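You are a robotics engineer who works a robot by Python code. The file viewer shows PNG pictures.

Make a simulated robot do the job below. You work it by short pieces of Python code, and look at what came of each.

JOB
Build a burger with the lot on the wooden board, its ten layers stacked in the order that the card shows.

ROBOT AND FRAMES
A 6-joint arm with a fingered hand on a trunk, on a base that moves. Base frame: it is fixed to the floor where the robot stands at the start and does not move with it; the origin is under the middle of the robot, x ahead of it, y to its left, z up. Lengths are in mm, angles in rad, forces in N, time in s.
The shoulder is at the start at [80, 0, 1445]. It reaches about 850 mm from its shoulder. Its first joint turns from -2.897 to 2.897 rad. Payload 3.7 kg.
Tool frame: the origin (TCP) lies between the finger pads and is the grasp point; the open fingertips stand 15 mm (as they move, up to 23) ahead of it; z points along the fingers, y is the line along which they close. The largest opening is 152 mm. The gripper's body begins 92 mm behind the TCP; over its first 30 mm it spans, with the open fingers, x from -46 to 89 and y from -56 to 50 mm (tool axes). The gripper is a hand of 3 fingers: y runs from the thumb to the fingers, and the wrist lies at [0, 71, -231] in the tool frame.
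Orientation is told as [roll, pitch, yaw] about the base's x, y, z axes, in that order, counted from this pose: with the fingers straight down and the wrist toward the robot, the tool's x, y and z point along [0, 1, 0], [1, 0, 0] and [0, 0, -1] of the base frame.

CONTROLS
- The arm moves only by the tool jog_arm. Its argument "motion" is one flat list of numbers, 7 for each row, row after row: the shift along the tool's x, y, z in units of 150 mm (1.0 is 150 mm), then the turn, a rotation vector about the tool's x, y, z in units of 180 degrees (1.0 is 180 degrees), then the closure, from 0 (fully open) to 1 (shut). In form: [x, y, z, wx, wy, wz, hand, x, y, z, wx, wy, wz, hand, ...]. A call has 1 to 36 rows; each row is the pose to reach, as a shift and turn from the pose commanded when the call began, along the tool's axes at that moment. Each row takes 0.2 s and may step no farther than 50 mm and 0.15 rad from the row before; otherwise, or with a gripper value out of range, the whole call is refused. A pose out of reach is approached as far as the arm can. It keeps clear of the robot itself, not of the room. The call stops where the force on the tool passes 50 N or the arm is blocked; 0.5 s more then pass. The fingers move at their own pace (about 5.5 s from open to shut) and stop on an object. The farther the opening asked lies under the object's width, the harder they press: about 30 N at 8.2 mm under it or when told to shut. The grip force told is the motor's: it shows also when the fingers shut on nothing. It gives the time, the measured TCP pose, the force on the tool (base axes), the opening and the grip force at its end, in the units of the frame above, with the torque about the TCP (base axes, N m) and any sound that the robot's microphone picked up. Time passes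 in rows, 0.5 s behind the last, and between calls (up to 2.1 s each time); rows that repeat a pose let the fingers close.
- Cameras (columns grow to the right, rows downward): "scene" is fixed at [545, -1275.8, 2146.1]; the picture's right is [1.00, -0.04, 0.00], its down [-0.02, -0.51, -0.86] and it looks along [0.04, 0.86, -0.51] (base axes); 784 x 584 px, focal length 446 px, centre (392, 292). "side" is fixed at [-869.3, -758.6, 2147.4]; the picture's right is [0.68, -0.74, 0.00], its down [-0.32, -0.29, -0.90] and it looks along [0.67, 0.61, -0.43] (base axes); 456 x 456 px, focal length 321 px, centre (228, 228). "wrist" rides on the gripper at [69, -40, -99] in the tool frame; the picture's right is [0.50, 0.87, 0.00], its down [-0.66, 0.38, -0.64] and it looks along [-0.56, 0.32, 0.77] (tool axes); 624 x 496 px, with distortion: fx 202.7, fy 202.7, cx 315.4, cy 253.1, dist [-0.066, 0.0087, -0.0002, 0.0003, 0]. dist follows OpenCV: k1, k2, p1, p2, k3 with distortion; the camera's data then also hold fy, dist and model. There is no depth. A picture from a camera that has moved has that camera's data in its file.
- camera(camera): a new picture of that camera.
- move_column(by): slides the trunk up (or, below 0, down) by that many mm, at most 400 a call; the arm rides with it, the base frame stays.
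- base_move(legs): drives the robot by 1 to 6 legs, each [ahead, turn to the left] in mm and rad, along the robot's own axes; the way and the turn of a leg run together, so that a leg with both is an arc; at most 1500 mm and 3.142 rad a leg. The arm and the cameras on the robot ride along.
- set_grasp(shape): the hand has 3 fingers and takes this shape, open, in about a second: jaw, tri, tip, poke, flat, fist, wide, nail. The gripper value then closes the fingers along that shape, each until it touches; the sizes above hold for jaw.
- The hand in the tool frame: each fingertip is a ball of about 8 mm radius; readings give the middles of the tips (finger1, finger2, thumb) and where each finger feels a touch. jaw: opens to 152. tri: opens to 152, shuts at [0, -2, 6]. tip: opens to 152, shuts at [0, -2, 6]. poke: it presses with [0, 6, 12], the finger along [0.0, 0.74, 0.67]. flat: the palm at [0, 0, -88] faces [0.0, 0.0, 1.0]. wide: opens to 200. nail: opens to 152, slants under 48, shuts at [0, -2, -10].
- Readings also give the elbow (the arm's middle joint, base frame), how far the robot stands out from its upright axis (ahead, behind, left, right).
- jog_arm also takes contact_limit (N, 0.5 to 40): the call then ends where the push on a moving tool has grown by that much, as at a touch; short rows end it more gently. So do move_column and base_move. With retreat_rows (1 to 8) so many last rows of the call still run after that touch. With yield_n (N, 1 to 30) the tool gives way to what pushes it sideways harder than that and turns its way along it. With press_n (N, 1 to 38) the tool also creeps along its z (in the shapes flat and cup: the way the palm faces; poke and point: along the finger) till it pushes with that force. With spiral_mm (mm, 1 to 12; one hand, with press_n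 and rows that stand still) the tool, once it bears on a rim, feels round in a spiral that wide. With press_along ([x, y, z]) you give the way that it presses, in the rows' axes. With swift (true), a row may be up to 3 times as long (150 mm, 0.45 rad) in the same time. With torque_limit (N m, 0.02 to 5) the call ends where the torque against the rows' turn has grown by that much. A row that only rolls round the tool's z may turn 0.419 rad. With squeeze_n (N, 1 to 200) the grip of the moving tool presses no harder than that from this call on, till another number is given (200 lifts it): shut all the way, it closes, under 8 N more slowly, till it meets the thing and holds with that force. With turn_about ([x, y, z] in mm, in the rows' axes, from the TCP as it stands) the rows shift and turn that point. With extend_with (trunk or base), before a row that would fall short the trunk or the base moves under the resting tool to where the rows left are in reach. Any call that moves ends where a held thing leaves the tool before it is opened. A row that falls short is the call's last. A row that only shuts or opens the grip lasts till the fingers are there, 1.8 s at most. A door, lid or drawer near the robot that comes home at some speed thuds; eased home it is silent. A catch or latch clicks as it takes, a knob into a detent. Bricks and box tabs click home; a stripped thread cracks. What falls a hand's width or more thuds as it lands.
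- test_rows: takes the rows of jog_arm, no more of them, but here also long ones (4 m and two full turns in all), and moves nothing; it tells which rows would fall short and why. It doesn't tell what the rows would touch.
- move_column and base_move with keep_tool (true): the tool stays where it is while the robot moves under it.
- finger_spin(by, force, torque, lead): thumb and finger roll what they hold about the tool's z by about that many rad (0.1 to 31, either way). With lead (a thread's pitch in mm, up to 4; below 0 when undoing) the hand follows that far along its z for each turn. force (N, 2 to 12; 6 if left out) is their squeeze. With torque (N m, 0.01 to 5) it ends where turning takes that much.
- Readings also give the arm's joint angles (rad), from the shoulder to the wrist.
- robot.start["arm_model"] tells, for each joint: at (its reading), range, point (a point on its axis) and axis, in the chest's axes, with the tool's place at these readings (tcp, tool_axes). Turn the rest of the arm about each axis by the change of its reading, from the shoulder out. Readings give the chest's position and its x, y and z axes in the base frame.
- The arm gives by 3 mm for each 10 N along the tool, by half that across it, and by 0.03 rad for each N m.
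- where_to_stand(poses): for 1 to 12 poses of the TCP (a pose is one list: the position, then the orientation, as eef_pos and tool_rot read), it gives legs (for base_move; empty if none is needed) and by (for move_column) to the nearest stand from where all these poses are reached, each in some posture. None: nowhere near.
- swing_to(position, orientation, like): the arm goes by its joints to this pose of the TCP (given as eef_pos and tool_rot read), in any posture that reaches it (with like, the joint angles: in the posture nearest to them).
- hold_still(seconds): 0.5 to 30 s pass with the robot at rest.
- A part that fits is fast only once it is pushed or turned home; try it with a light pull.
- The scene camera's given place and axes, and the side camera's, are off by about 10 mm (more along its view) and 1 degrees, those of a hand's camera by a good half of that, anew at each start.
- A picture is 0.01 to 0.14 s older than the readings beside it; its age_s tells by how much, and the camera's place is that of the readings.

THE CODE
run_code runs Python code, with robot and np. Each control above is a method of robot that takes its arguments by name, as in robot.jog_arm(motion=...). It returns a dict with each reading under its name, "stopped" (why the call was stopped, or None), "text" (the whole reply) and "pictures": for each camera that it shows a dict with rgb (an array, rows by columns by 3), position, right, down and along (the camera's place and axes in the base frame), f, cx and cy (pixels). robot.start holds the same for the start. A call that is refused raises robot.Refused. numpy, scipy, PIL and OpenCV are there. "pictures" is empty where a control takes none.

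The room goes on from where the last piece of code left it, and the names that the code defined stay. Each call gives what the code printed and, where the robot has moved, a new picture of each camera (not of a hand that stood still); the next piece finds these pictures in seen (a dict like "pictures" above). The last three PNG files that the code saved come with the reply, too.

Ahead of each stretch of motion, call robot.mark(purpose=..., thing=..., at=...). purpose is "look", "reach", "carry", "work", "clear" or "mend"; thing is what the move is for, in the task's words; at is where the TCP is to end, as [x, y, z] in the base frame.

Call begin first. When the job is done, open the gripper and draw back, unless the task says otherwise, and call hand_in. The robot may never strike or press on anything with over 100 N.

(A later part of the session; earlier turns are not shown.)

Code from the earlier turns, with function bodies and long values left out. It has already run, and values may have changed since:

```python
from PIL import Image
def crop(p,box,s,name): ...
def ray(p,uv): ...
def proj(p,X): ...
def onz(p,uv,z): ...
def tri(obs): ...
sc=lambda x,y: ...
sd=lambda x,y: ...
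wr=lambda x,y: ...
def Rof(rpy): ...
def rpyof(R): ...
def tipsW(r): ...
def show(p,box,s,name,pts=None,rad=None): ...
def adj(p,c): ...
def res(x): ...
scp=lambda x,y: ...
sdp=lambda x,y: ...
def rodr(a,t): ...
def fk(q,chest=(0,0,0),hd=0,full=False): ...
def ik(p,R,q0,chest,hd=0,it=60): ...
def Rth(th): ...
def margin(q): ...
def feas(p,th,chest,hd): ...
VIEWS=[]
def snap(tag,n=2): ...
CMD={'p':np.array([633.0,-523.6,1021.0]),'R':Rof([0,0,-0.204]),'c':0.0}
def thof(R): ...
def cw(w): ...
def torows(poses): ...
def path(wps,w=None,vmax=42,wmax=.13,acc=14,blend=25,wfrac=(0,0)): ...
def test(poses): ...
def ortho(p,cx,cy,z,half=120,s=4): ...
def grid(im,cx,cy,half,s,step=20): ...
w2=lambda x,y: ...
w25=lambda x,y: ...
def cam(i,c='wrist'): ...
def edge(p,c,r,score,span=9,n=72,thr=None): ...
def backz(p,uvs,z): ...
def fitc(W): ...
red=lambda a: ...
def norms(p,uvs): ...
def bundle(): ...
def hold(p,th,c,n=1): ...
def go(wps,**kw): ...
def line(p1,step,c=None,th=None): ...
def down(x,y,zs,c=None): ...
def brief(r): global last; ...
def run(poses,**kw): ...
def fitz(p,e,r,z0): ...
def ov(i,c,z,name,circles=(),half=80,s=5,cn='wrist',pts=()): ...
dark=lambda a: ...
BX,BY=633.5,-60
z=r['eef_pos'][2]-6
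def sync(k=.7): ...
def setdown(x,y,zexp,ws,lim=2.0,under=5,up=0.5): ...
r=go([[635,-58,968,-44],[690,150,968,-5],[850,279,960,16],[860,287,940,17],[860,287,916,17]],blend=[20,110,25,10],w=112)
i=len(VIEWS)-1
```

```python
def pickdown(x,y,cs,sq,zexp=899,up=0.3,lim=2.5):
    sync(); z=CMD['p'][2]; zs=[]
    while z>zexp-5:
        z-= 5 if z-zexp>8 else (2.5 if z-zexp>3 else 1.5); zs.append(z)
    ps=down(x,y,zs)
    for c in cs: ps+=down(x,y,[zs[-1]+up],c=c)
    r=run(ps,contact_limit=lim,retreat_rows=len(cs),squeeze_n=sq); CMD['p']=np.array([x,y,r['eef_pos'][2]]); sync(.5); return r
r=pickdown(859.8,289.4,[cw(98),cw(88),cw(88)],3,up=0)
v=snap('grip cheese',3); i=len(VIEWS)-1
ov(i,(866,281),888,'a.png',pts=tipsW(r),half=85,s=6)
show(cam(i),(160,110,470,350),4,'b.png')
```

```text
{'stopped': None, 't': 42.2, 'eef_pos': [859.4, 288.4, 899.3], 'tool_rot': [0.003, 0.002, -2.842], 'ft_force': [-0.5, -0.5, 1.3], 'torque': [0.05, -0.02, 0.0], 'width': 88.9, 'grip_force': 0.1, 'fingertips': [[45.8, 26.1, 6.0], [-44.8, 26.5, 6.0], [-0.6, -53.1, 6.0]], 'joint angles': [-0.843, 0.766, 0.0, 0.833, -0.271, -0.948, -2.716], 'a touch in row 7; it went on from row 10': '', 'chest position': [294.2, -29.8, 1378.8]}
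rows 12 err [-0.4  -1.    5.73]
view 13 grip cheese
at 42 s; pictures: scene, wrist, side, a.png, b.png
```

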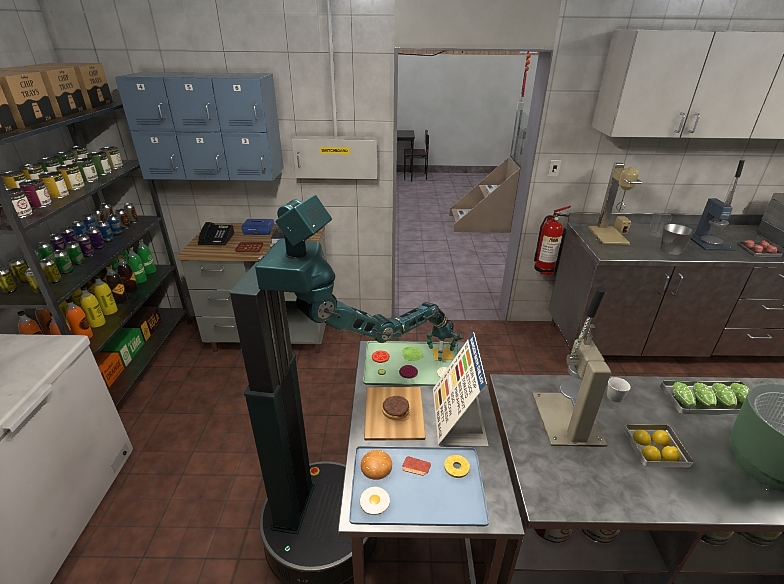

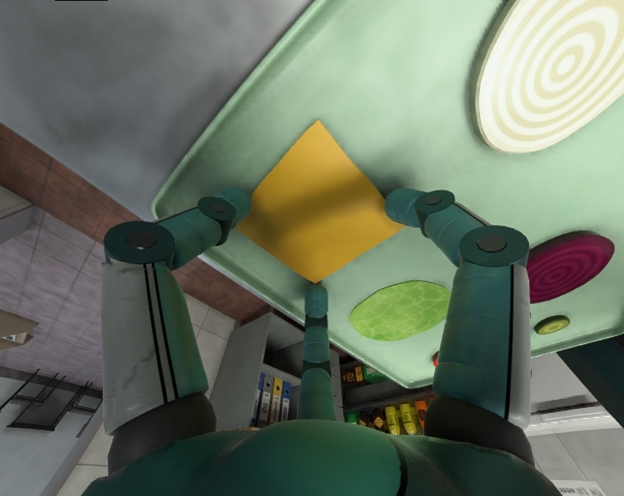

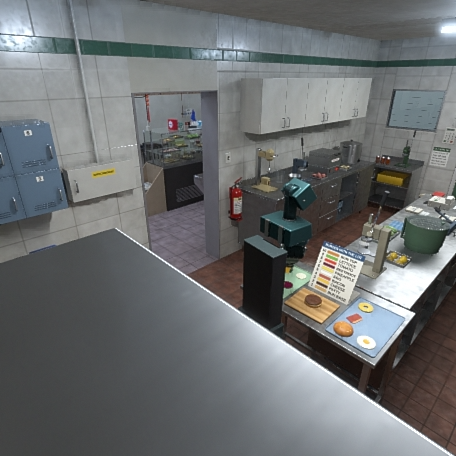

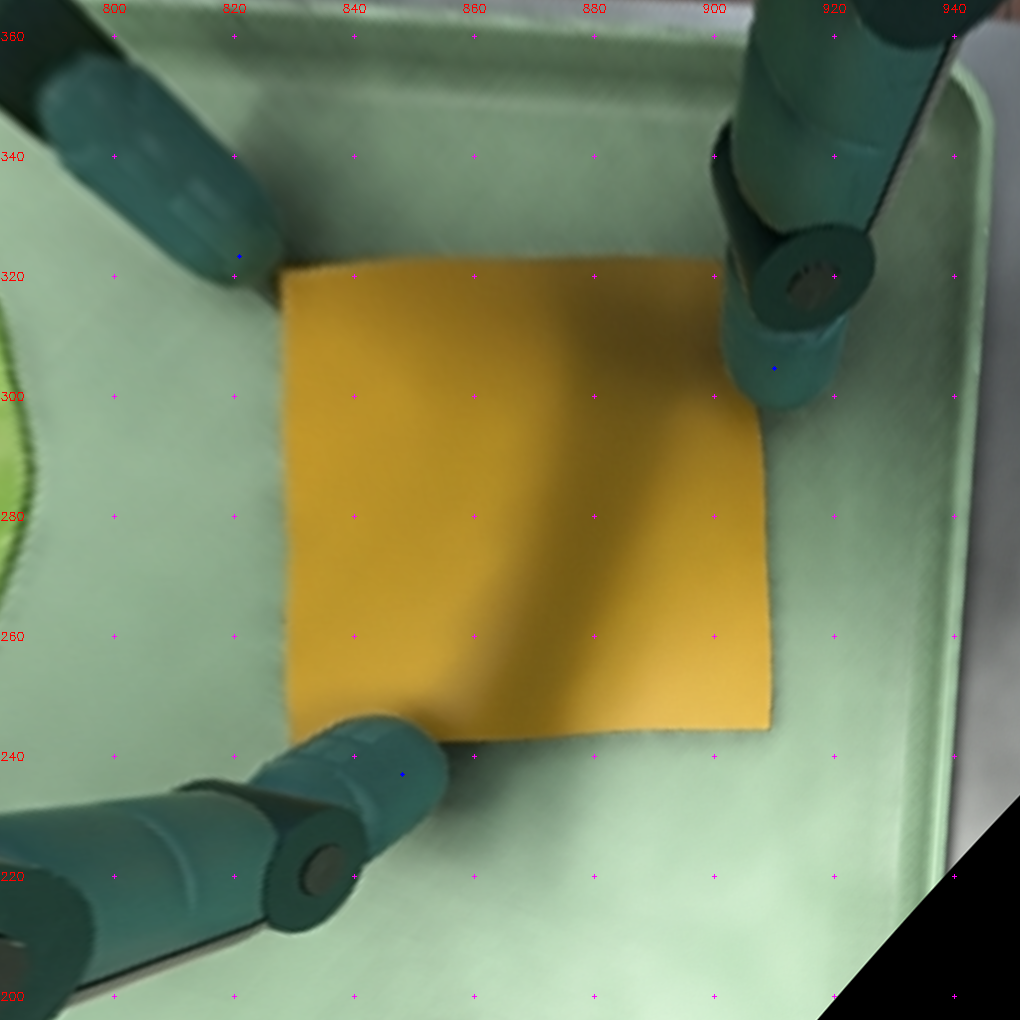

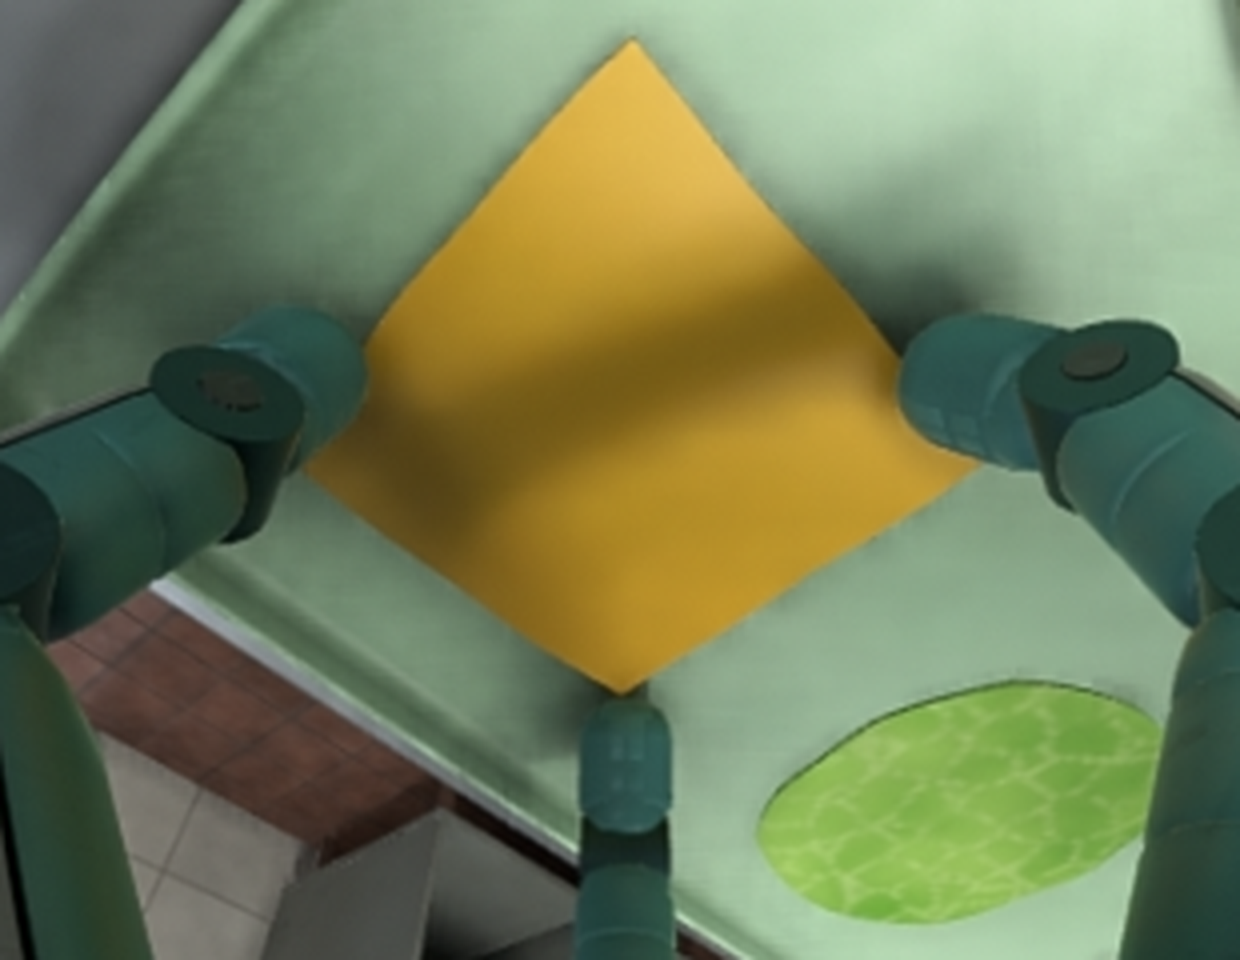

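```python
r=run([(CMD['p'],CMD['R'],cw(76))]*2,squeeze_n=3)
v=snap('grip cheese 2',3); i=len(VIEWS)-1
ov(i,(866,281),888,'a.png',pts=tipsW(r),half=85,s=6)
show(cam(i),(160,110,470,350),4,'b.png')
```

```text
{'stopped': None, 't': 43.5, 'eef_pos': [858.9, 288.4, 899.4], 'tool_rot': [0.003, 0.002, -2.842], 'ft_force': [0.2, -0.2, 0.0], 'mean force': [0.14, -0.08, 0.46], 'torque': [0.0, -0.04, -0.04], 'width': 68.3, 'grip_force': 1.0, 'fingertips': [[37.0, 20.9, 5.2], [-36.0, 21.0, 6.1], [0.1, -43.4, 6.4]], 'joint angles': [-0.843, 0.766, 0.0, 0.834, -0.269, -0.949, -2.716], 'chest position': [294.1, -29.9, 1378.8]}
rows 2 err [-0.7 -0.5  0.1]
view 14 grip cheese 2
at 44 s; pictures: scene, wrist, side, a.png, b.png
```

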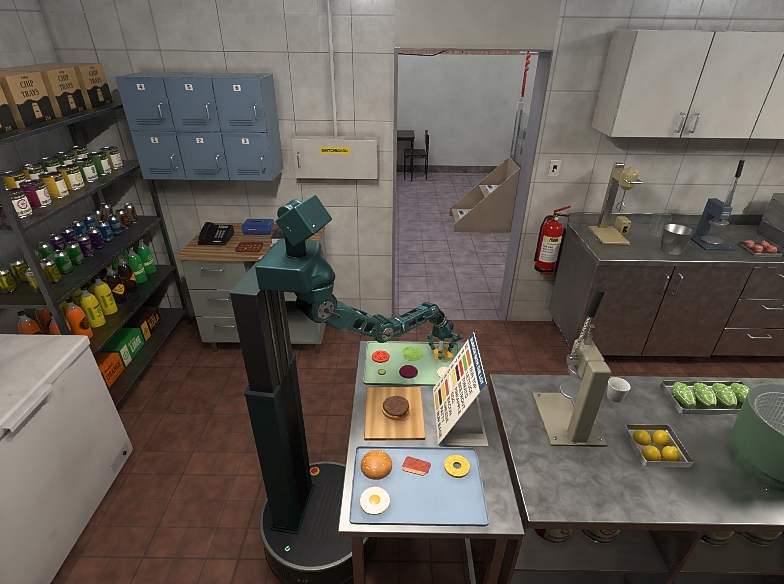

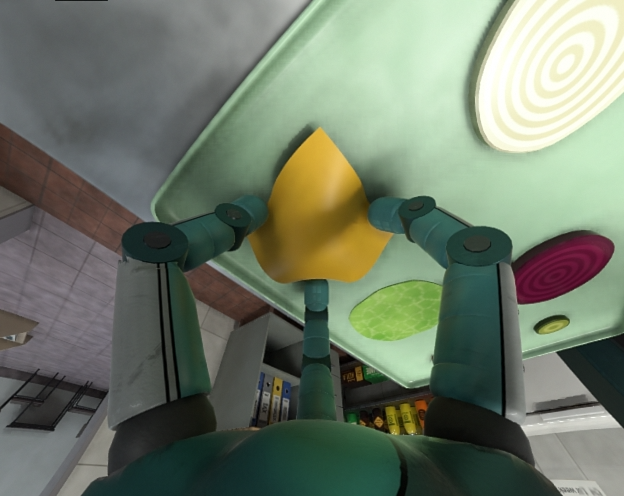

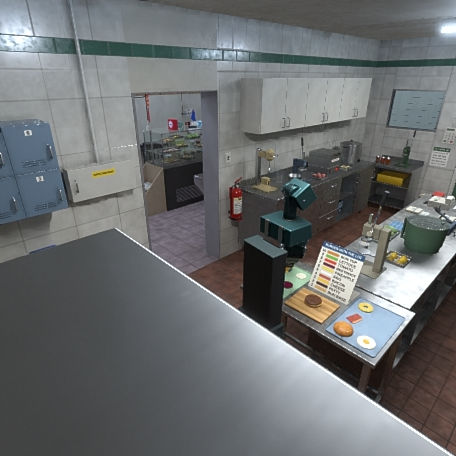

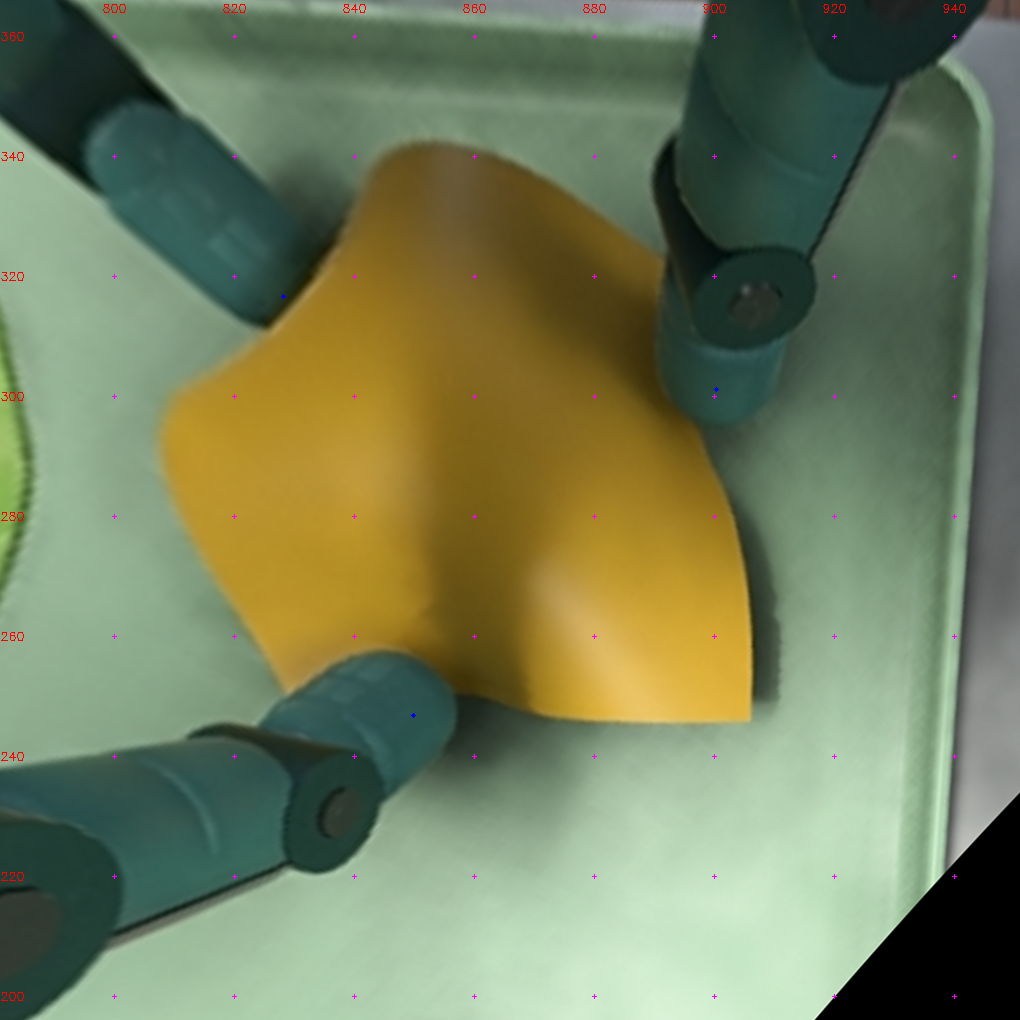

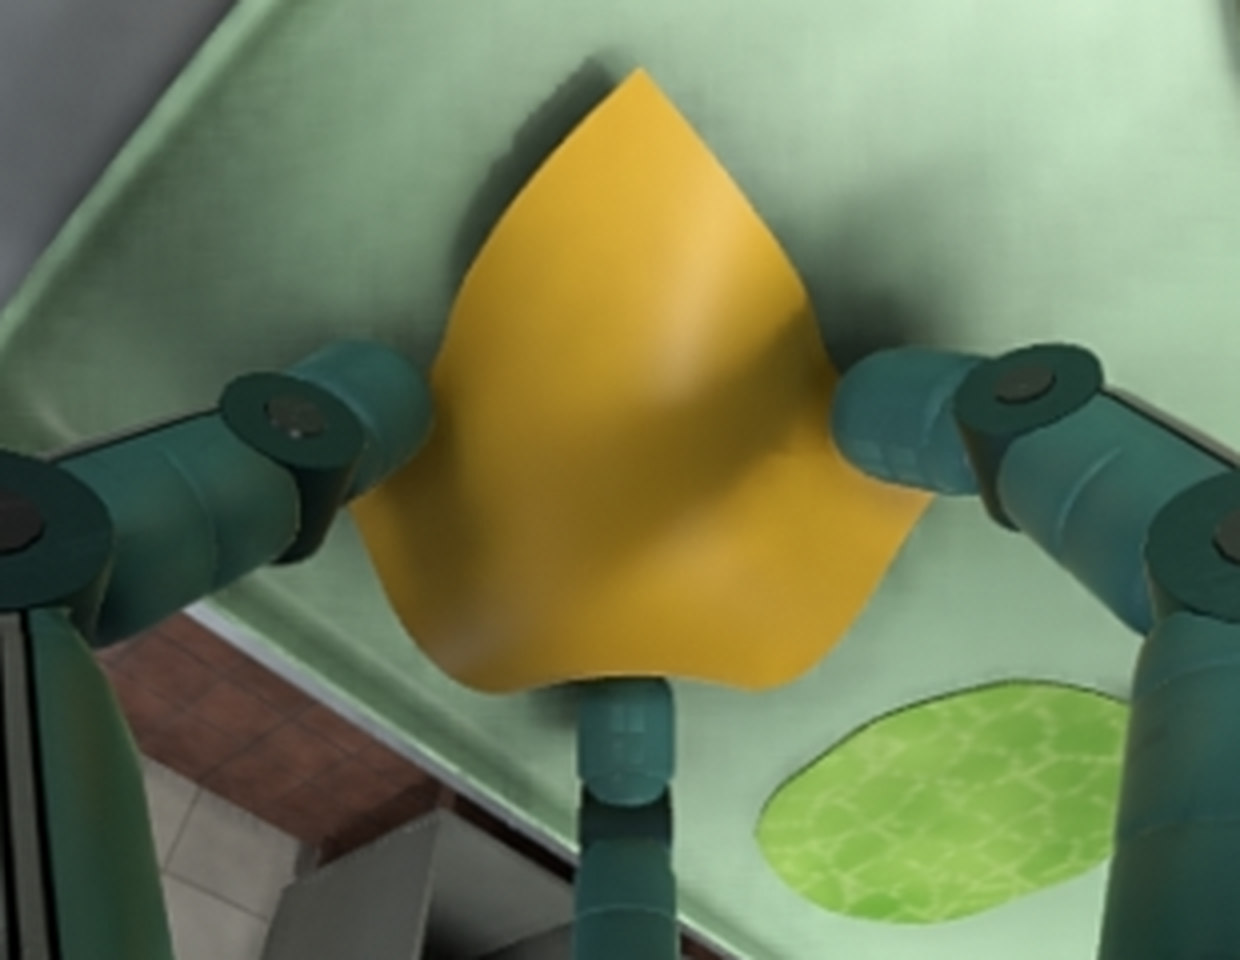

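```python
robot.mark(purpose='carry',thing='cheese',at=[BX,BY,948])
x,y,z=CMD['p']
r=run(down(x,y,[z+2,z+6,z+12,z+18,z+22]))
v=snap('lift cheese',2); i=len(VIEWS)-1
show(cam(i),(160,110,470,350),4,'b.png')
crop(v['scene'],(400,300,490,390),8,'a.png')
```

```text
{'stopped': 'stopped in row 4: the held thing left the tool; the commanded pose is now the measured one', 't': 44.6, 'eef_pos': [859.0, 288.4, 914.3], 'tool_rot': [0.003, 0.002, -2.842], 'ft_force': [0.1, 0.1, 1.2], 'torque': [-0.01, -0.01, 0.05], 'width': 75.1, 'grip_force': 0.1, 'fingertips': [[40.7, 22.7, 6.1], [-39.9, 23.7, 6.2], [-0.2, -46.3, 6.3]], 'joint angles': [-0.845, 0.756, 0.0, 0.911, -0.258, -1.014, -2.737], 'chest position': [294.1, -29.8, 1378.9]}
rows 5 err [-0.6 -0.5 -7. ]
view 15 lift cheese
at 45 s; pictures: scene, wrist, side, b.png, a.png
```

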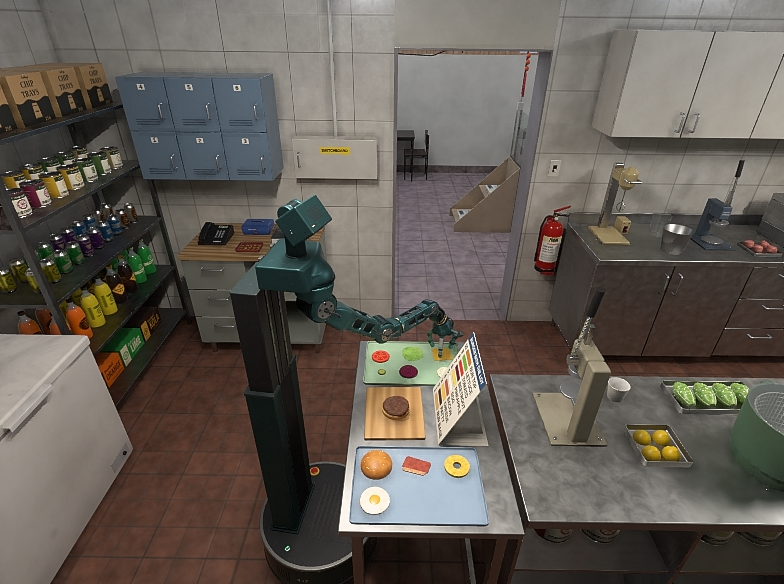

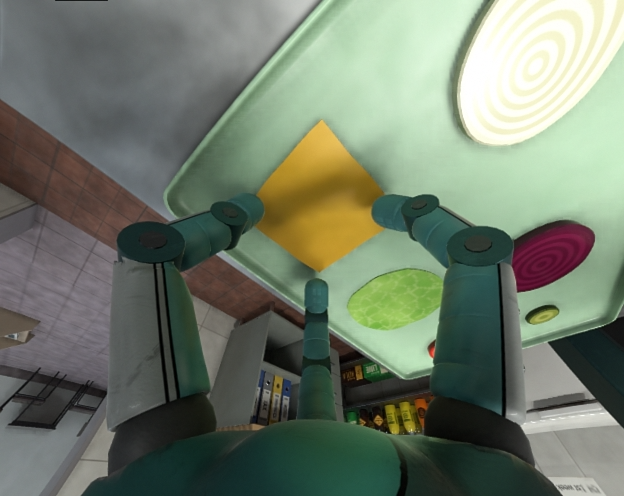

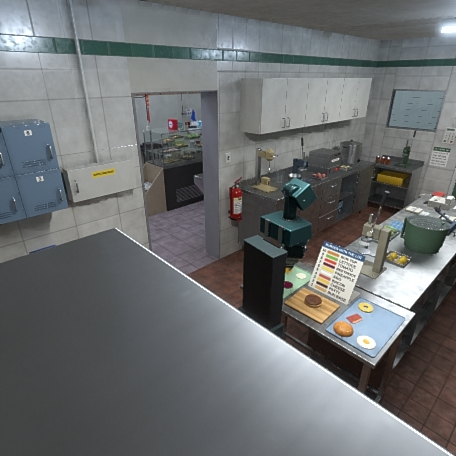

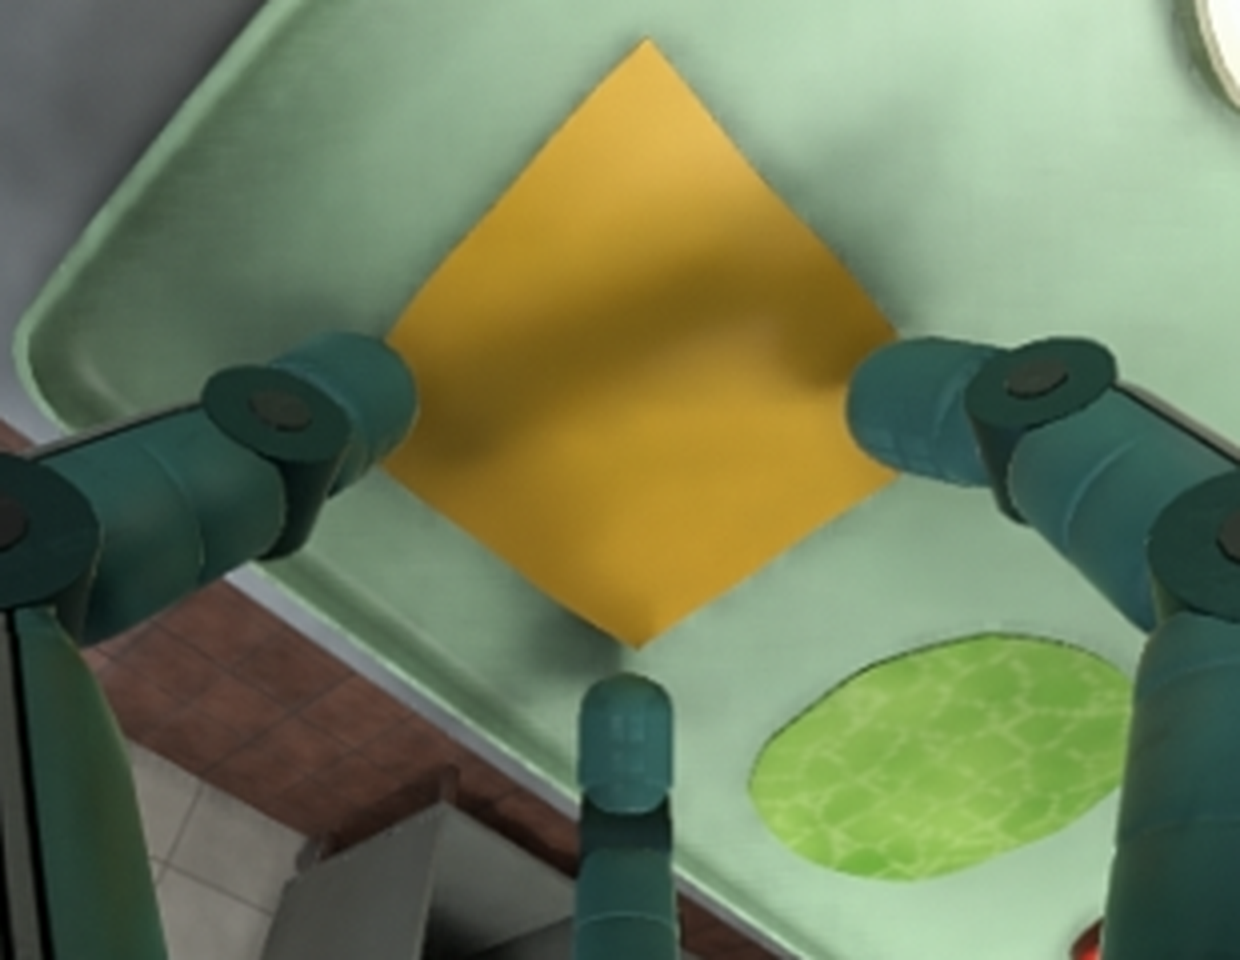

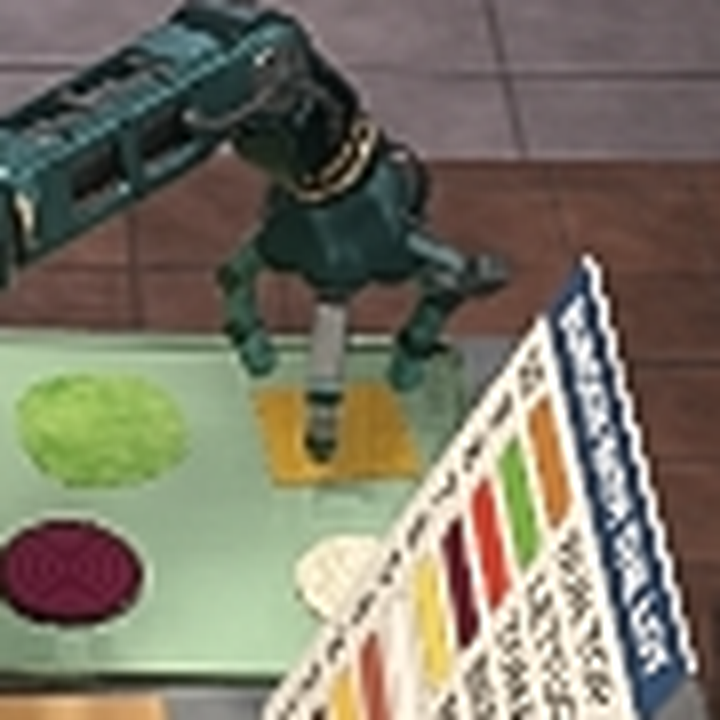

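```python
ov(15,(866,281),888,'a.png',pts=tipsW(last),half=85,s=6);
```

```text
at 45 s; pictures: a.png
```

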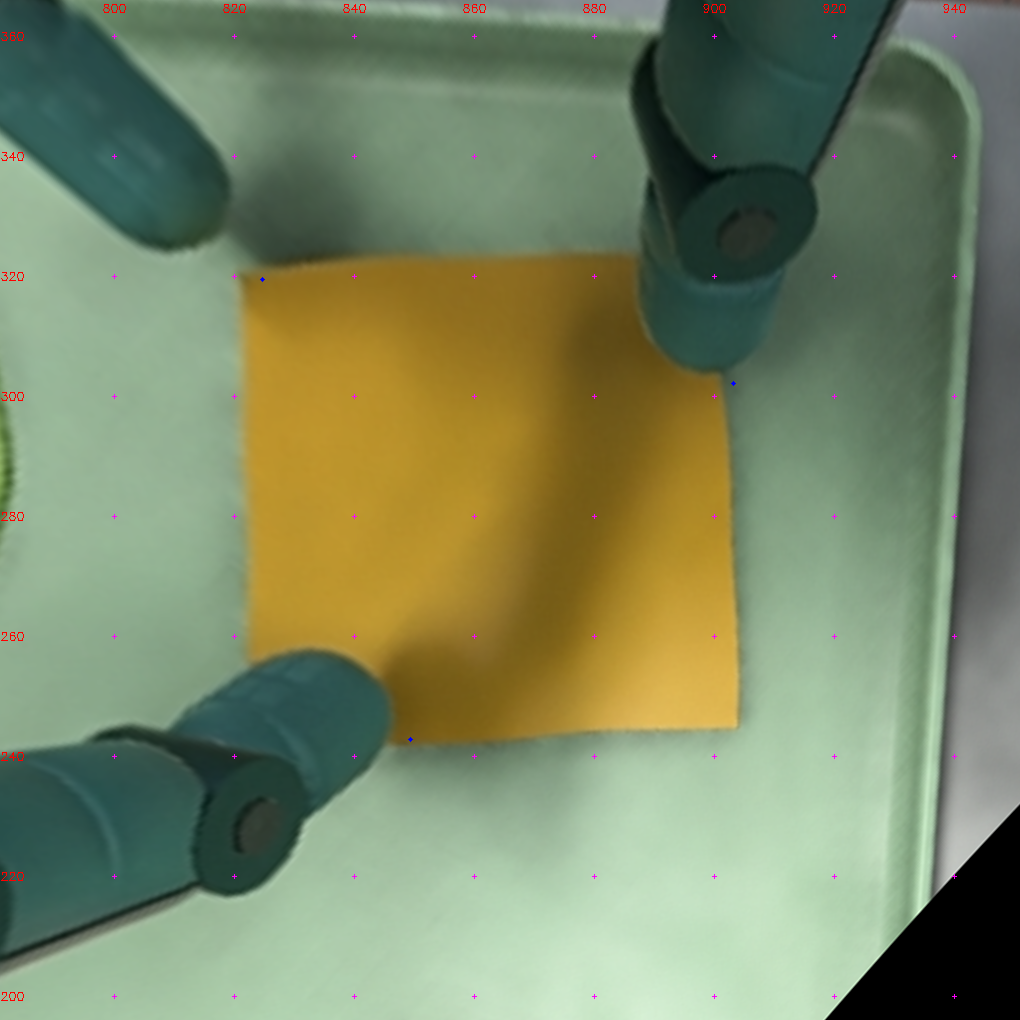

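```python
robot.mark(purpose='mend',thing='cheese',at=[855.8,288.4,899])
x,y=855.8,288.4
ps=[(CMD['p'],CMD['R'],cw(98))]+down(x,y,[910,906,903,901,899.5,898,896.5,895,893.5],c=cw(98))+down(x,y,[893.5],c=cw(70))+down(x,y,[893.5]*2,c=cw(36))
r=run(ps,contact_limit=2.5,retreat_rows=3,squeeze_n=3)
v=snap('fold cheese',2); i=len(VIEWS)-1
show(cam(i),(160,110,470,350),4,'b.png')
crop(v['scene'],(400,300,490,390),8,'a.png')
```

```text
{'stopped': None, 't': 48.8, 'eef_pos': [856.3, 289.1, 899.9], 'tool_rot': [0.001, 0.002, -2.842], 'ft_force': [-0.6, -0.1, 0.8], 'torque': [0.0, 0.03, 0.01], 'width': 61.7, 'grip_force': 2.8, 'fingertips': [[32.4, 19.4, 5.8], [-31.4, 18.0, 5.4], [0.3, -38.3, 5.5]], 'joint angles': [-0.848, 0.749, 0.0, 0.867, -0.269, -0.967, -2.716], 'a touch in row 9; it went on from row 11': '', 'chest position': [294.1, -29.8, 1378.9]}
rows 13 err [0.5 0.7 6.4]
view 16 fold cheese
at 50 s; pictures: scene, wrist, side, b.png, a.png
```

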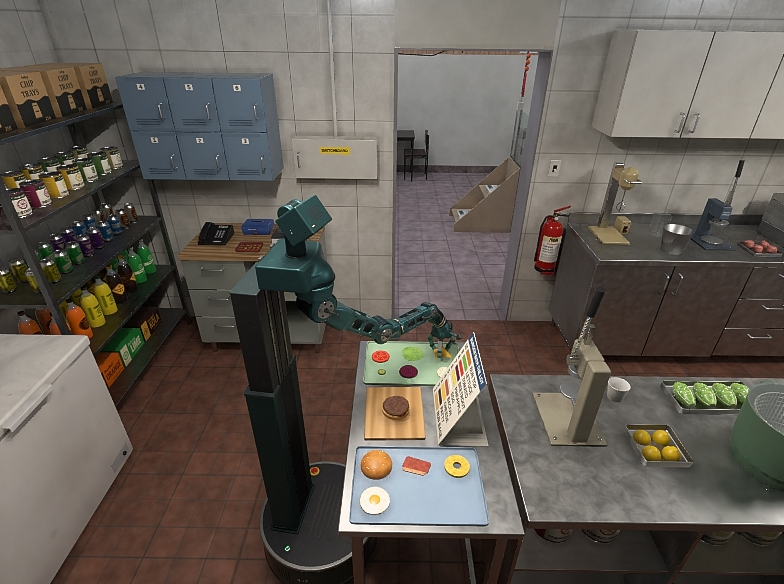

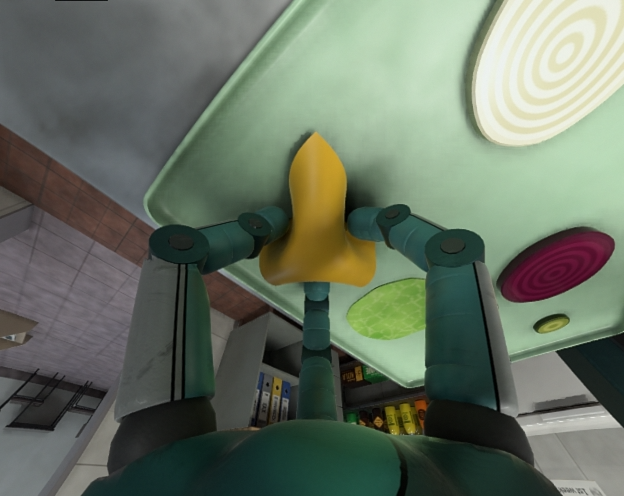

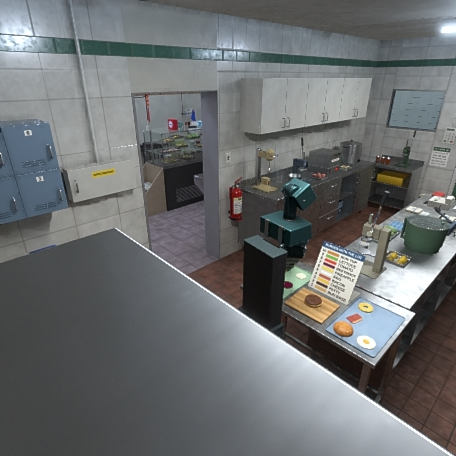

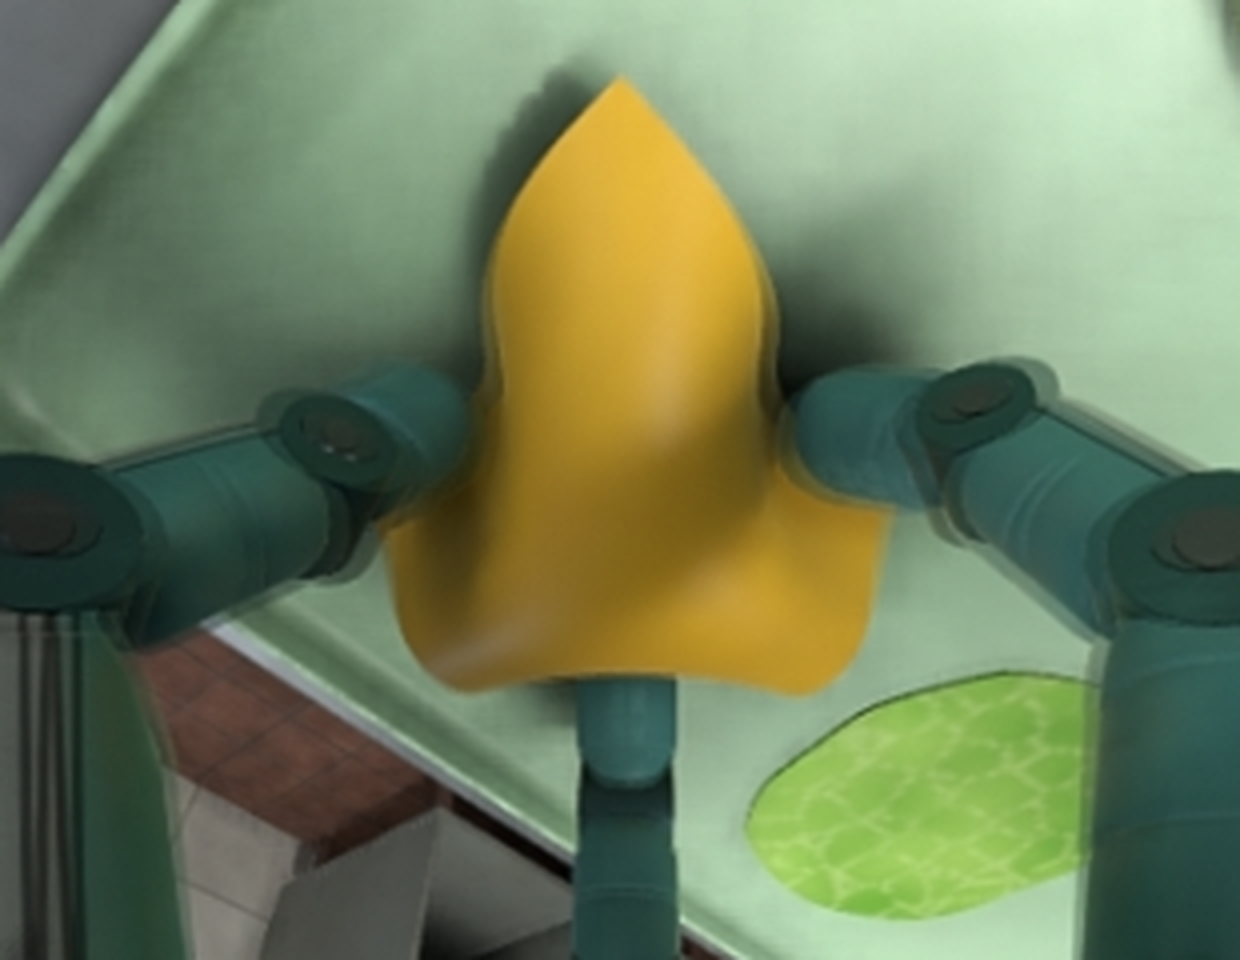

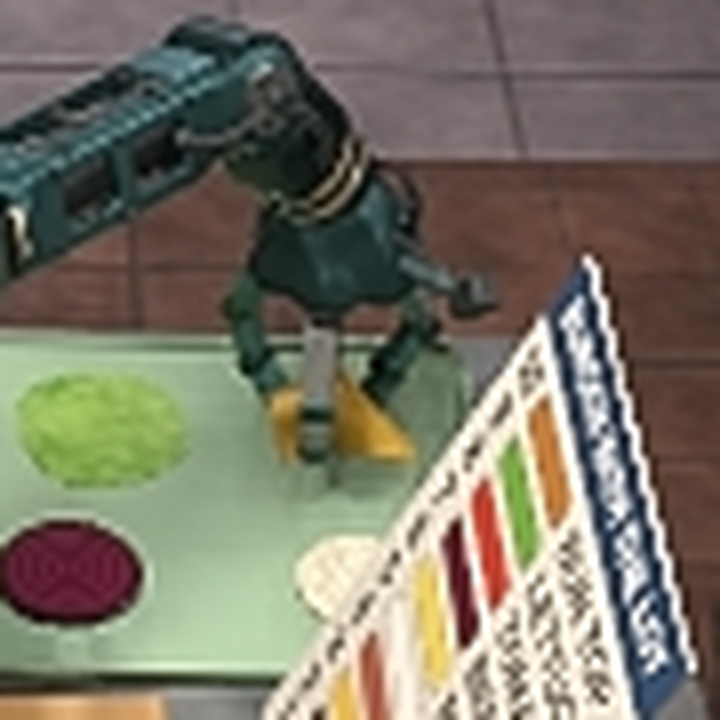

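```python
r=brief(robot.hold_still(seconds=0.5))
v=snap('fold cheese',1); i=len(VIEWS)-1
show(cam(i),(200,110,430,330),5,'b.png',tipsW(r),8)
crop(v['scene'],(400,300,490,390),8,'a.png')
```

```text
{'stopped': None, 't': 50.6, 'eef_pos': [856.3, 289.1, 899.8], 'tool_rot': [0.001, 0.002, -2.842], 'ft_force': [0.3, 0.4, 0.4], 'mean force': [0.33, 0.28, -0.16], 'torque': [-0.01, 0.03, -0.02], 'width': 44.4, 'grip_force': 2.8, 'fingertips': [[24.1, 14.0, 4.7], [-21.8, 13.5, 4.0], [-0.6, -28.3, 5.1]], 'joint angles': [-0.848, 0.749, 0.0, 0.867, -0.269, -0.965, -2.716], 'chest position': [294.1, -29.8, 1378.9]}
view 17 fold cheese
at 51 s; pictures: scene, wrist, side, b.png, a.png
```

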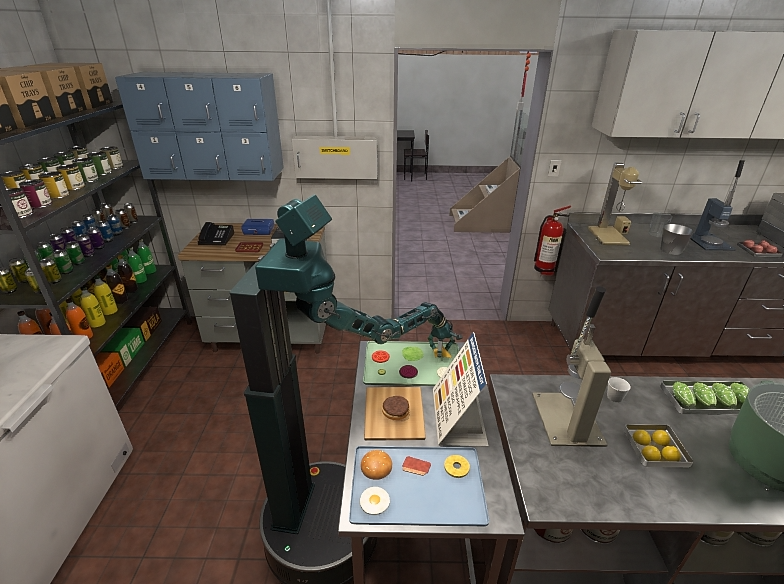

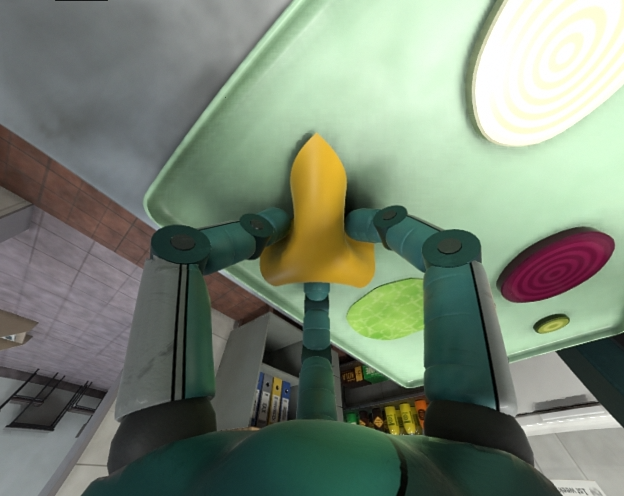

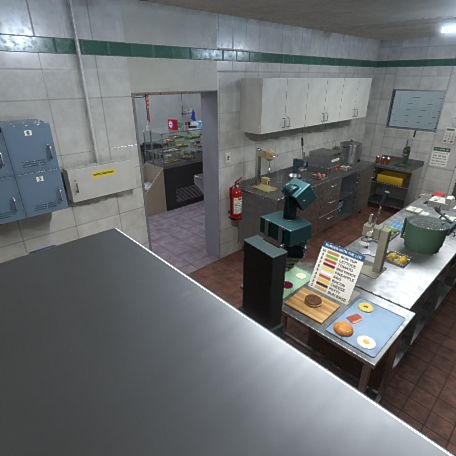

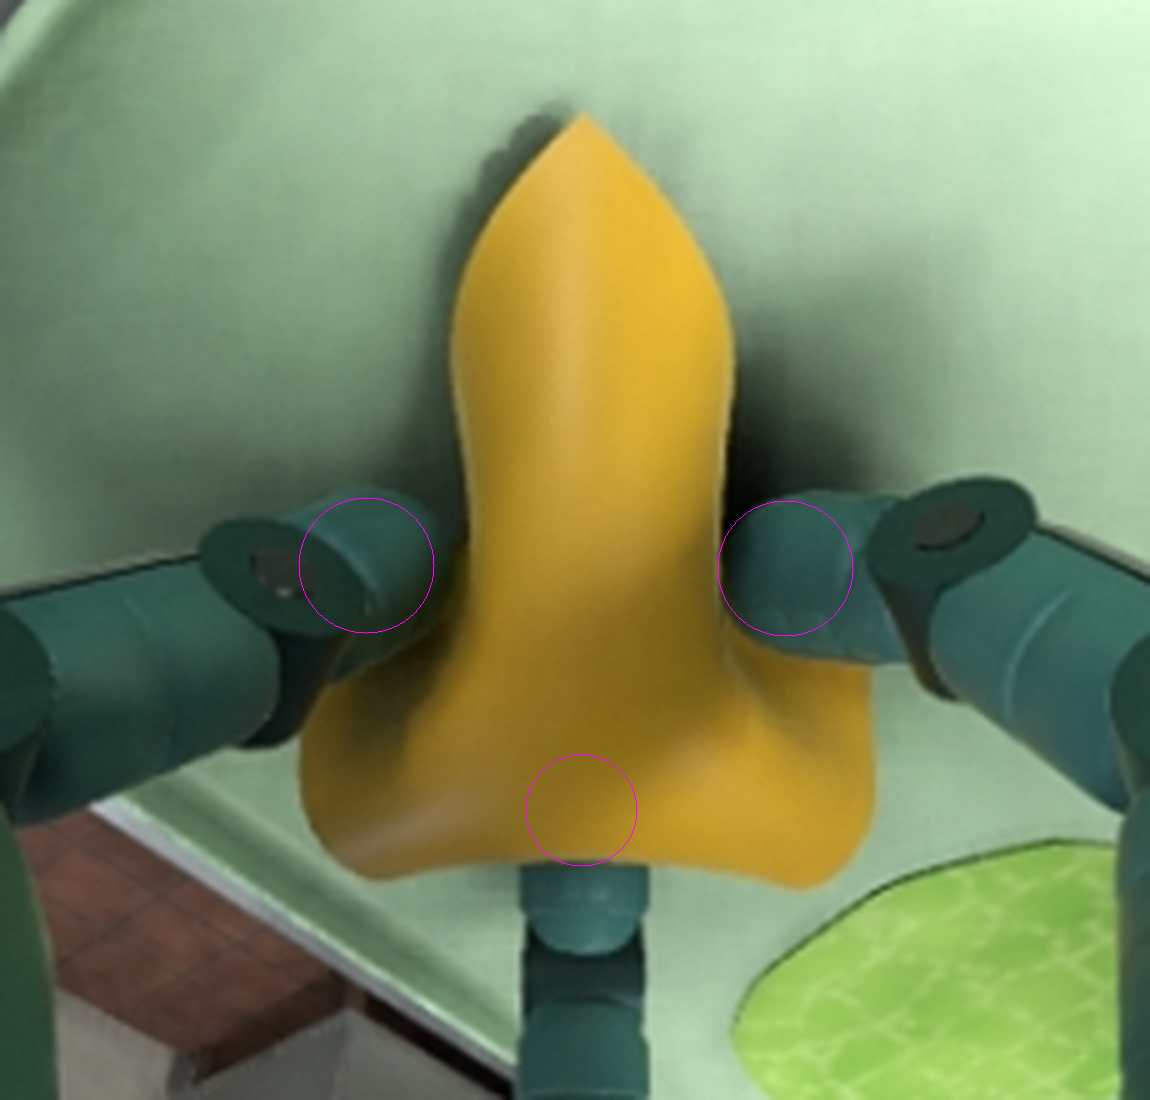

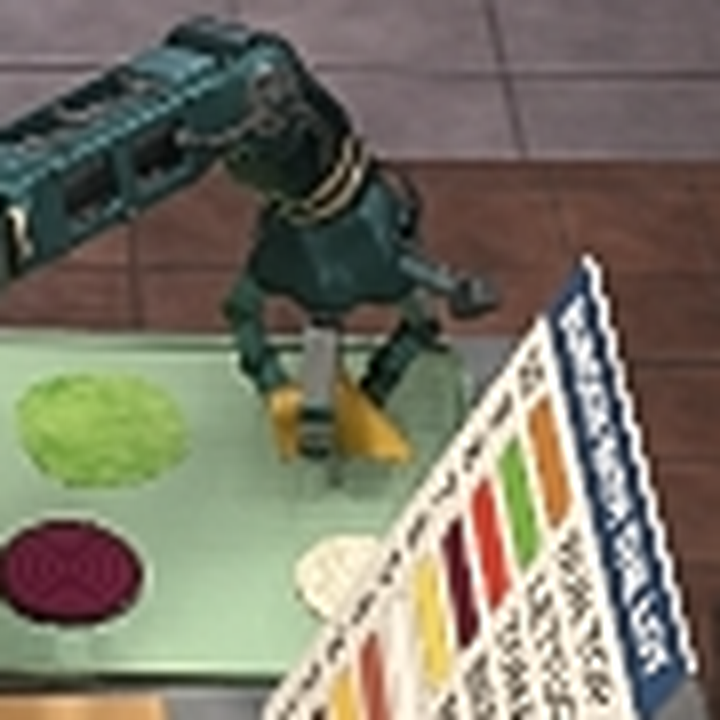

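```python
x,y,z=CMD['p']
robot.mark(purpose='carry',thing='cheese',at=[BX,BY,948])
r=run(down(x,y,[z]*5+[z+2,z+6,z+12,z+18,z+22],c=cw(27)),squeeze_n=4)
v=snap('lift cheese',1); i=len(VIEWS)-1
show(cam(i),(200,110,430,330),5,'b.png',tipsW(r),8)
crop(v['scene'],(400,300,490,390),8,'a.png')
```

```text
{'stopped': None, 't': 53.0, 'eef_pos': [857.3, 289.4, 920.9], 'tool_rot': [0.003, 0.002, -2.842], 'ft_force': [0.0, 0.8, 0.8], 'torque': [-0.02, -0.01, 0.01], 'width': 22.7, 'grip_force': 0.8, 'fingertips': [[15.8, 8.6, 6.2], [-15.1, 9.0, 5.3], [0.9, -19.1, 5.4]], 'joint angles': [-0.846, 0.747, 0.0, 0.956, -0.255, -1.049, -2.744], 'chest position': [294.2, -29.8, 1378.9]}
rows 10 err [ 1.   0.3 -1. ]
view 18 lift cheese
at 53 s; pictures: scene, wrist, side, b.png, a.png
```

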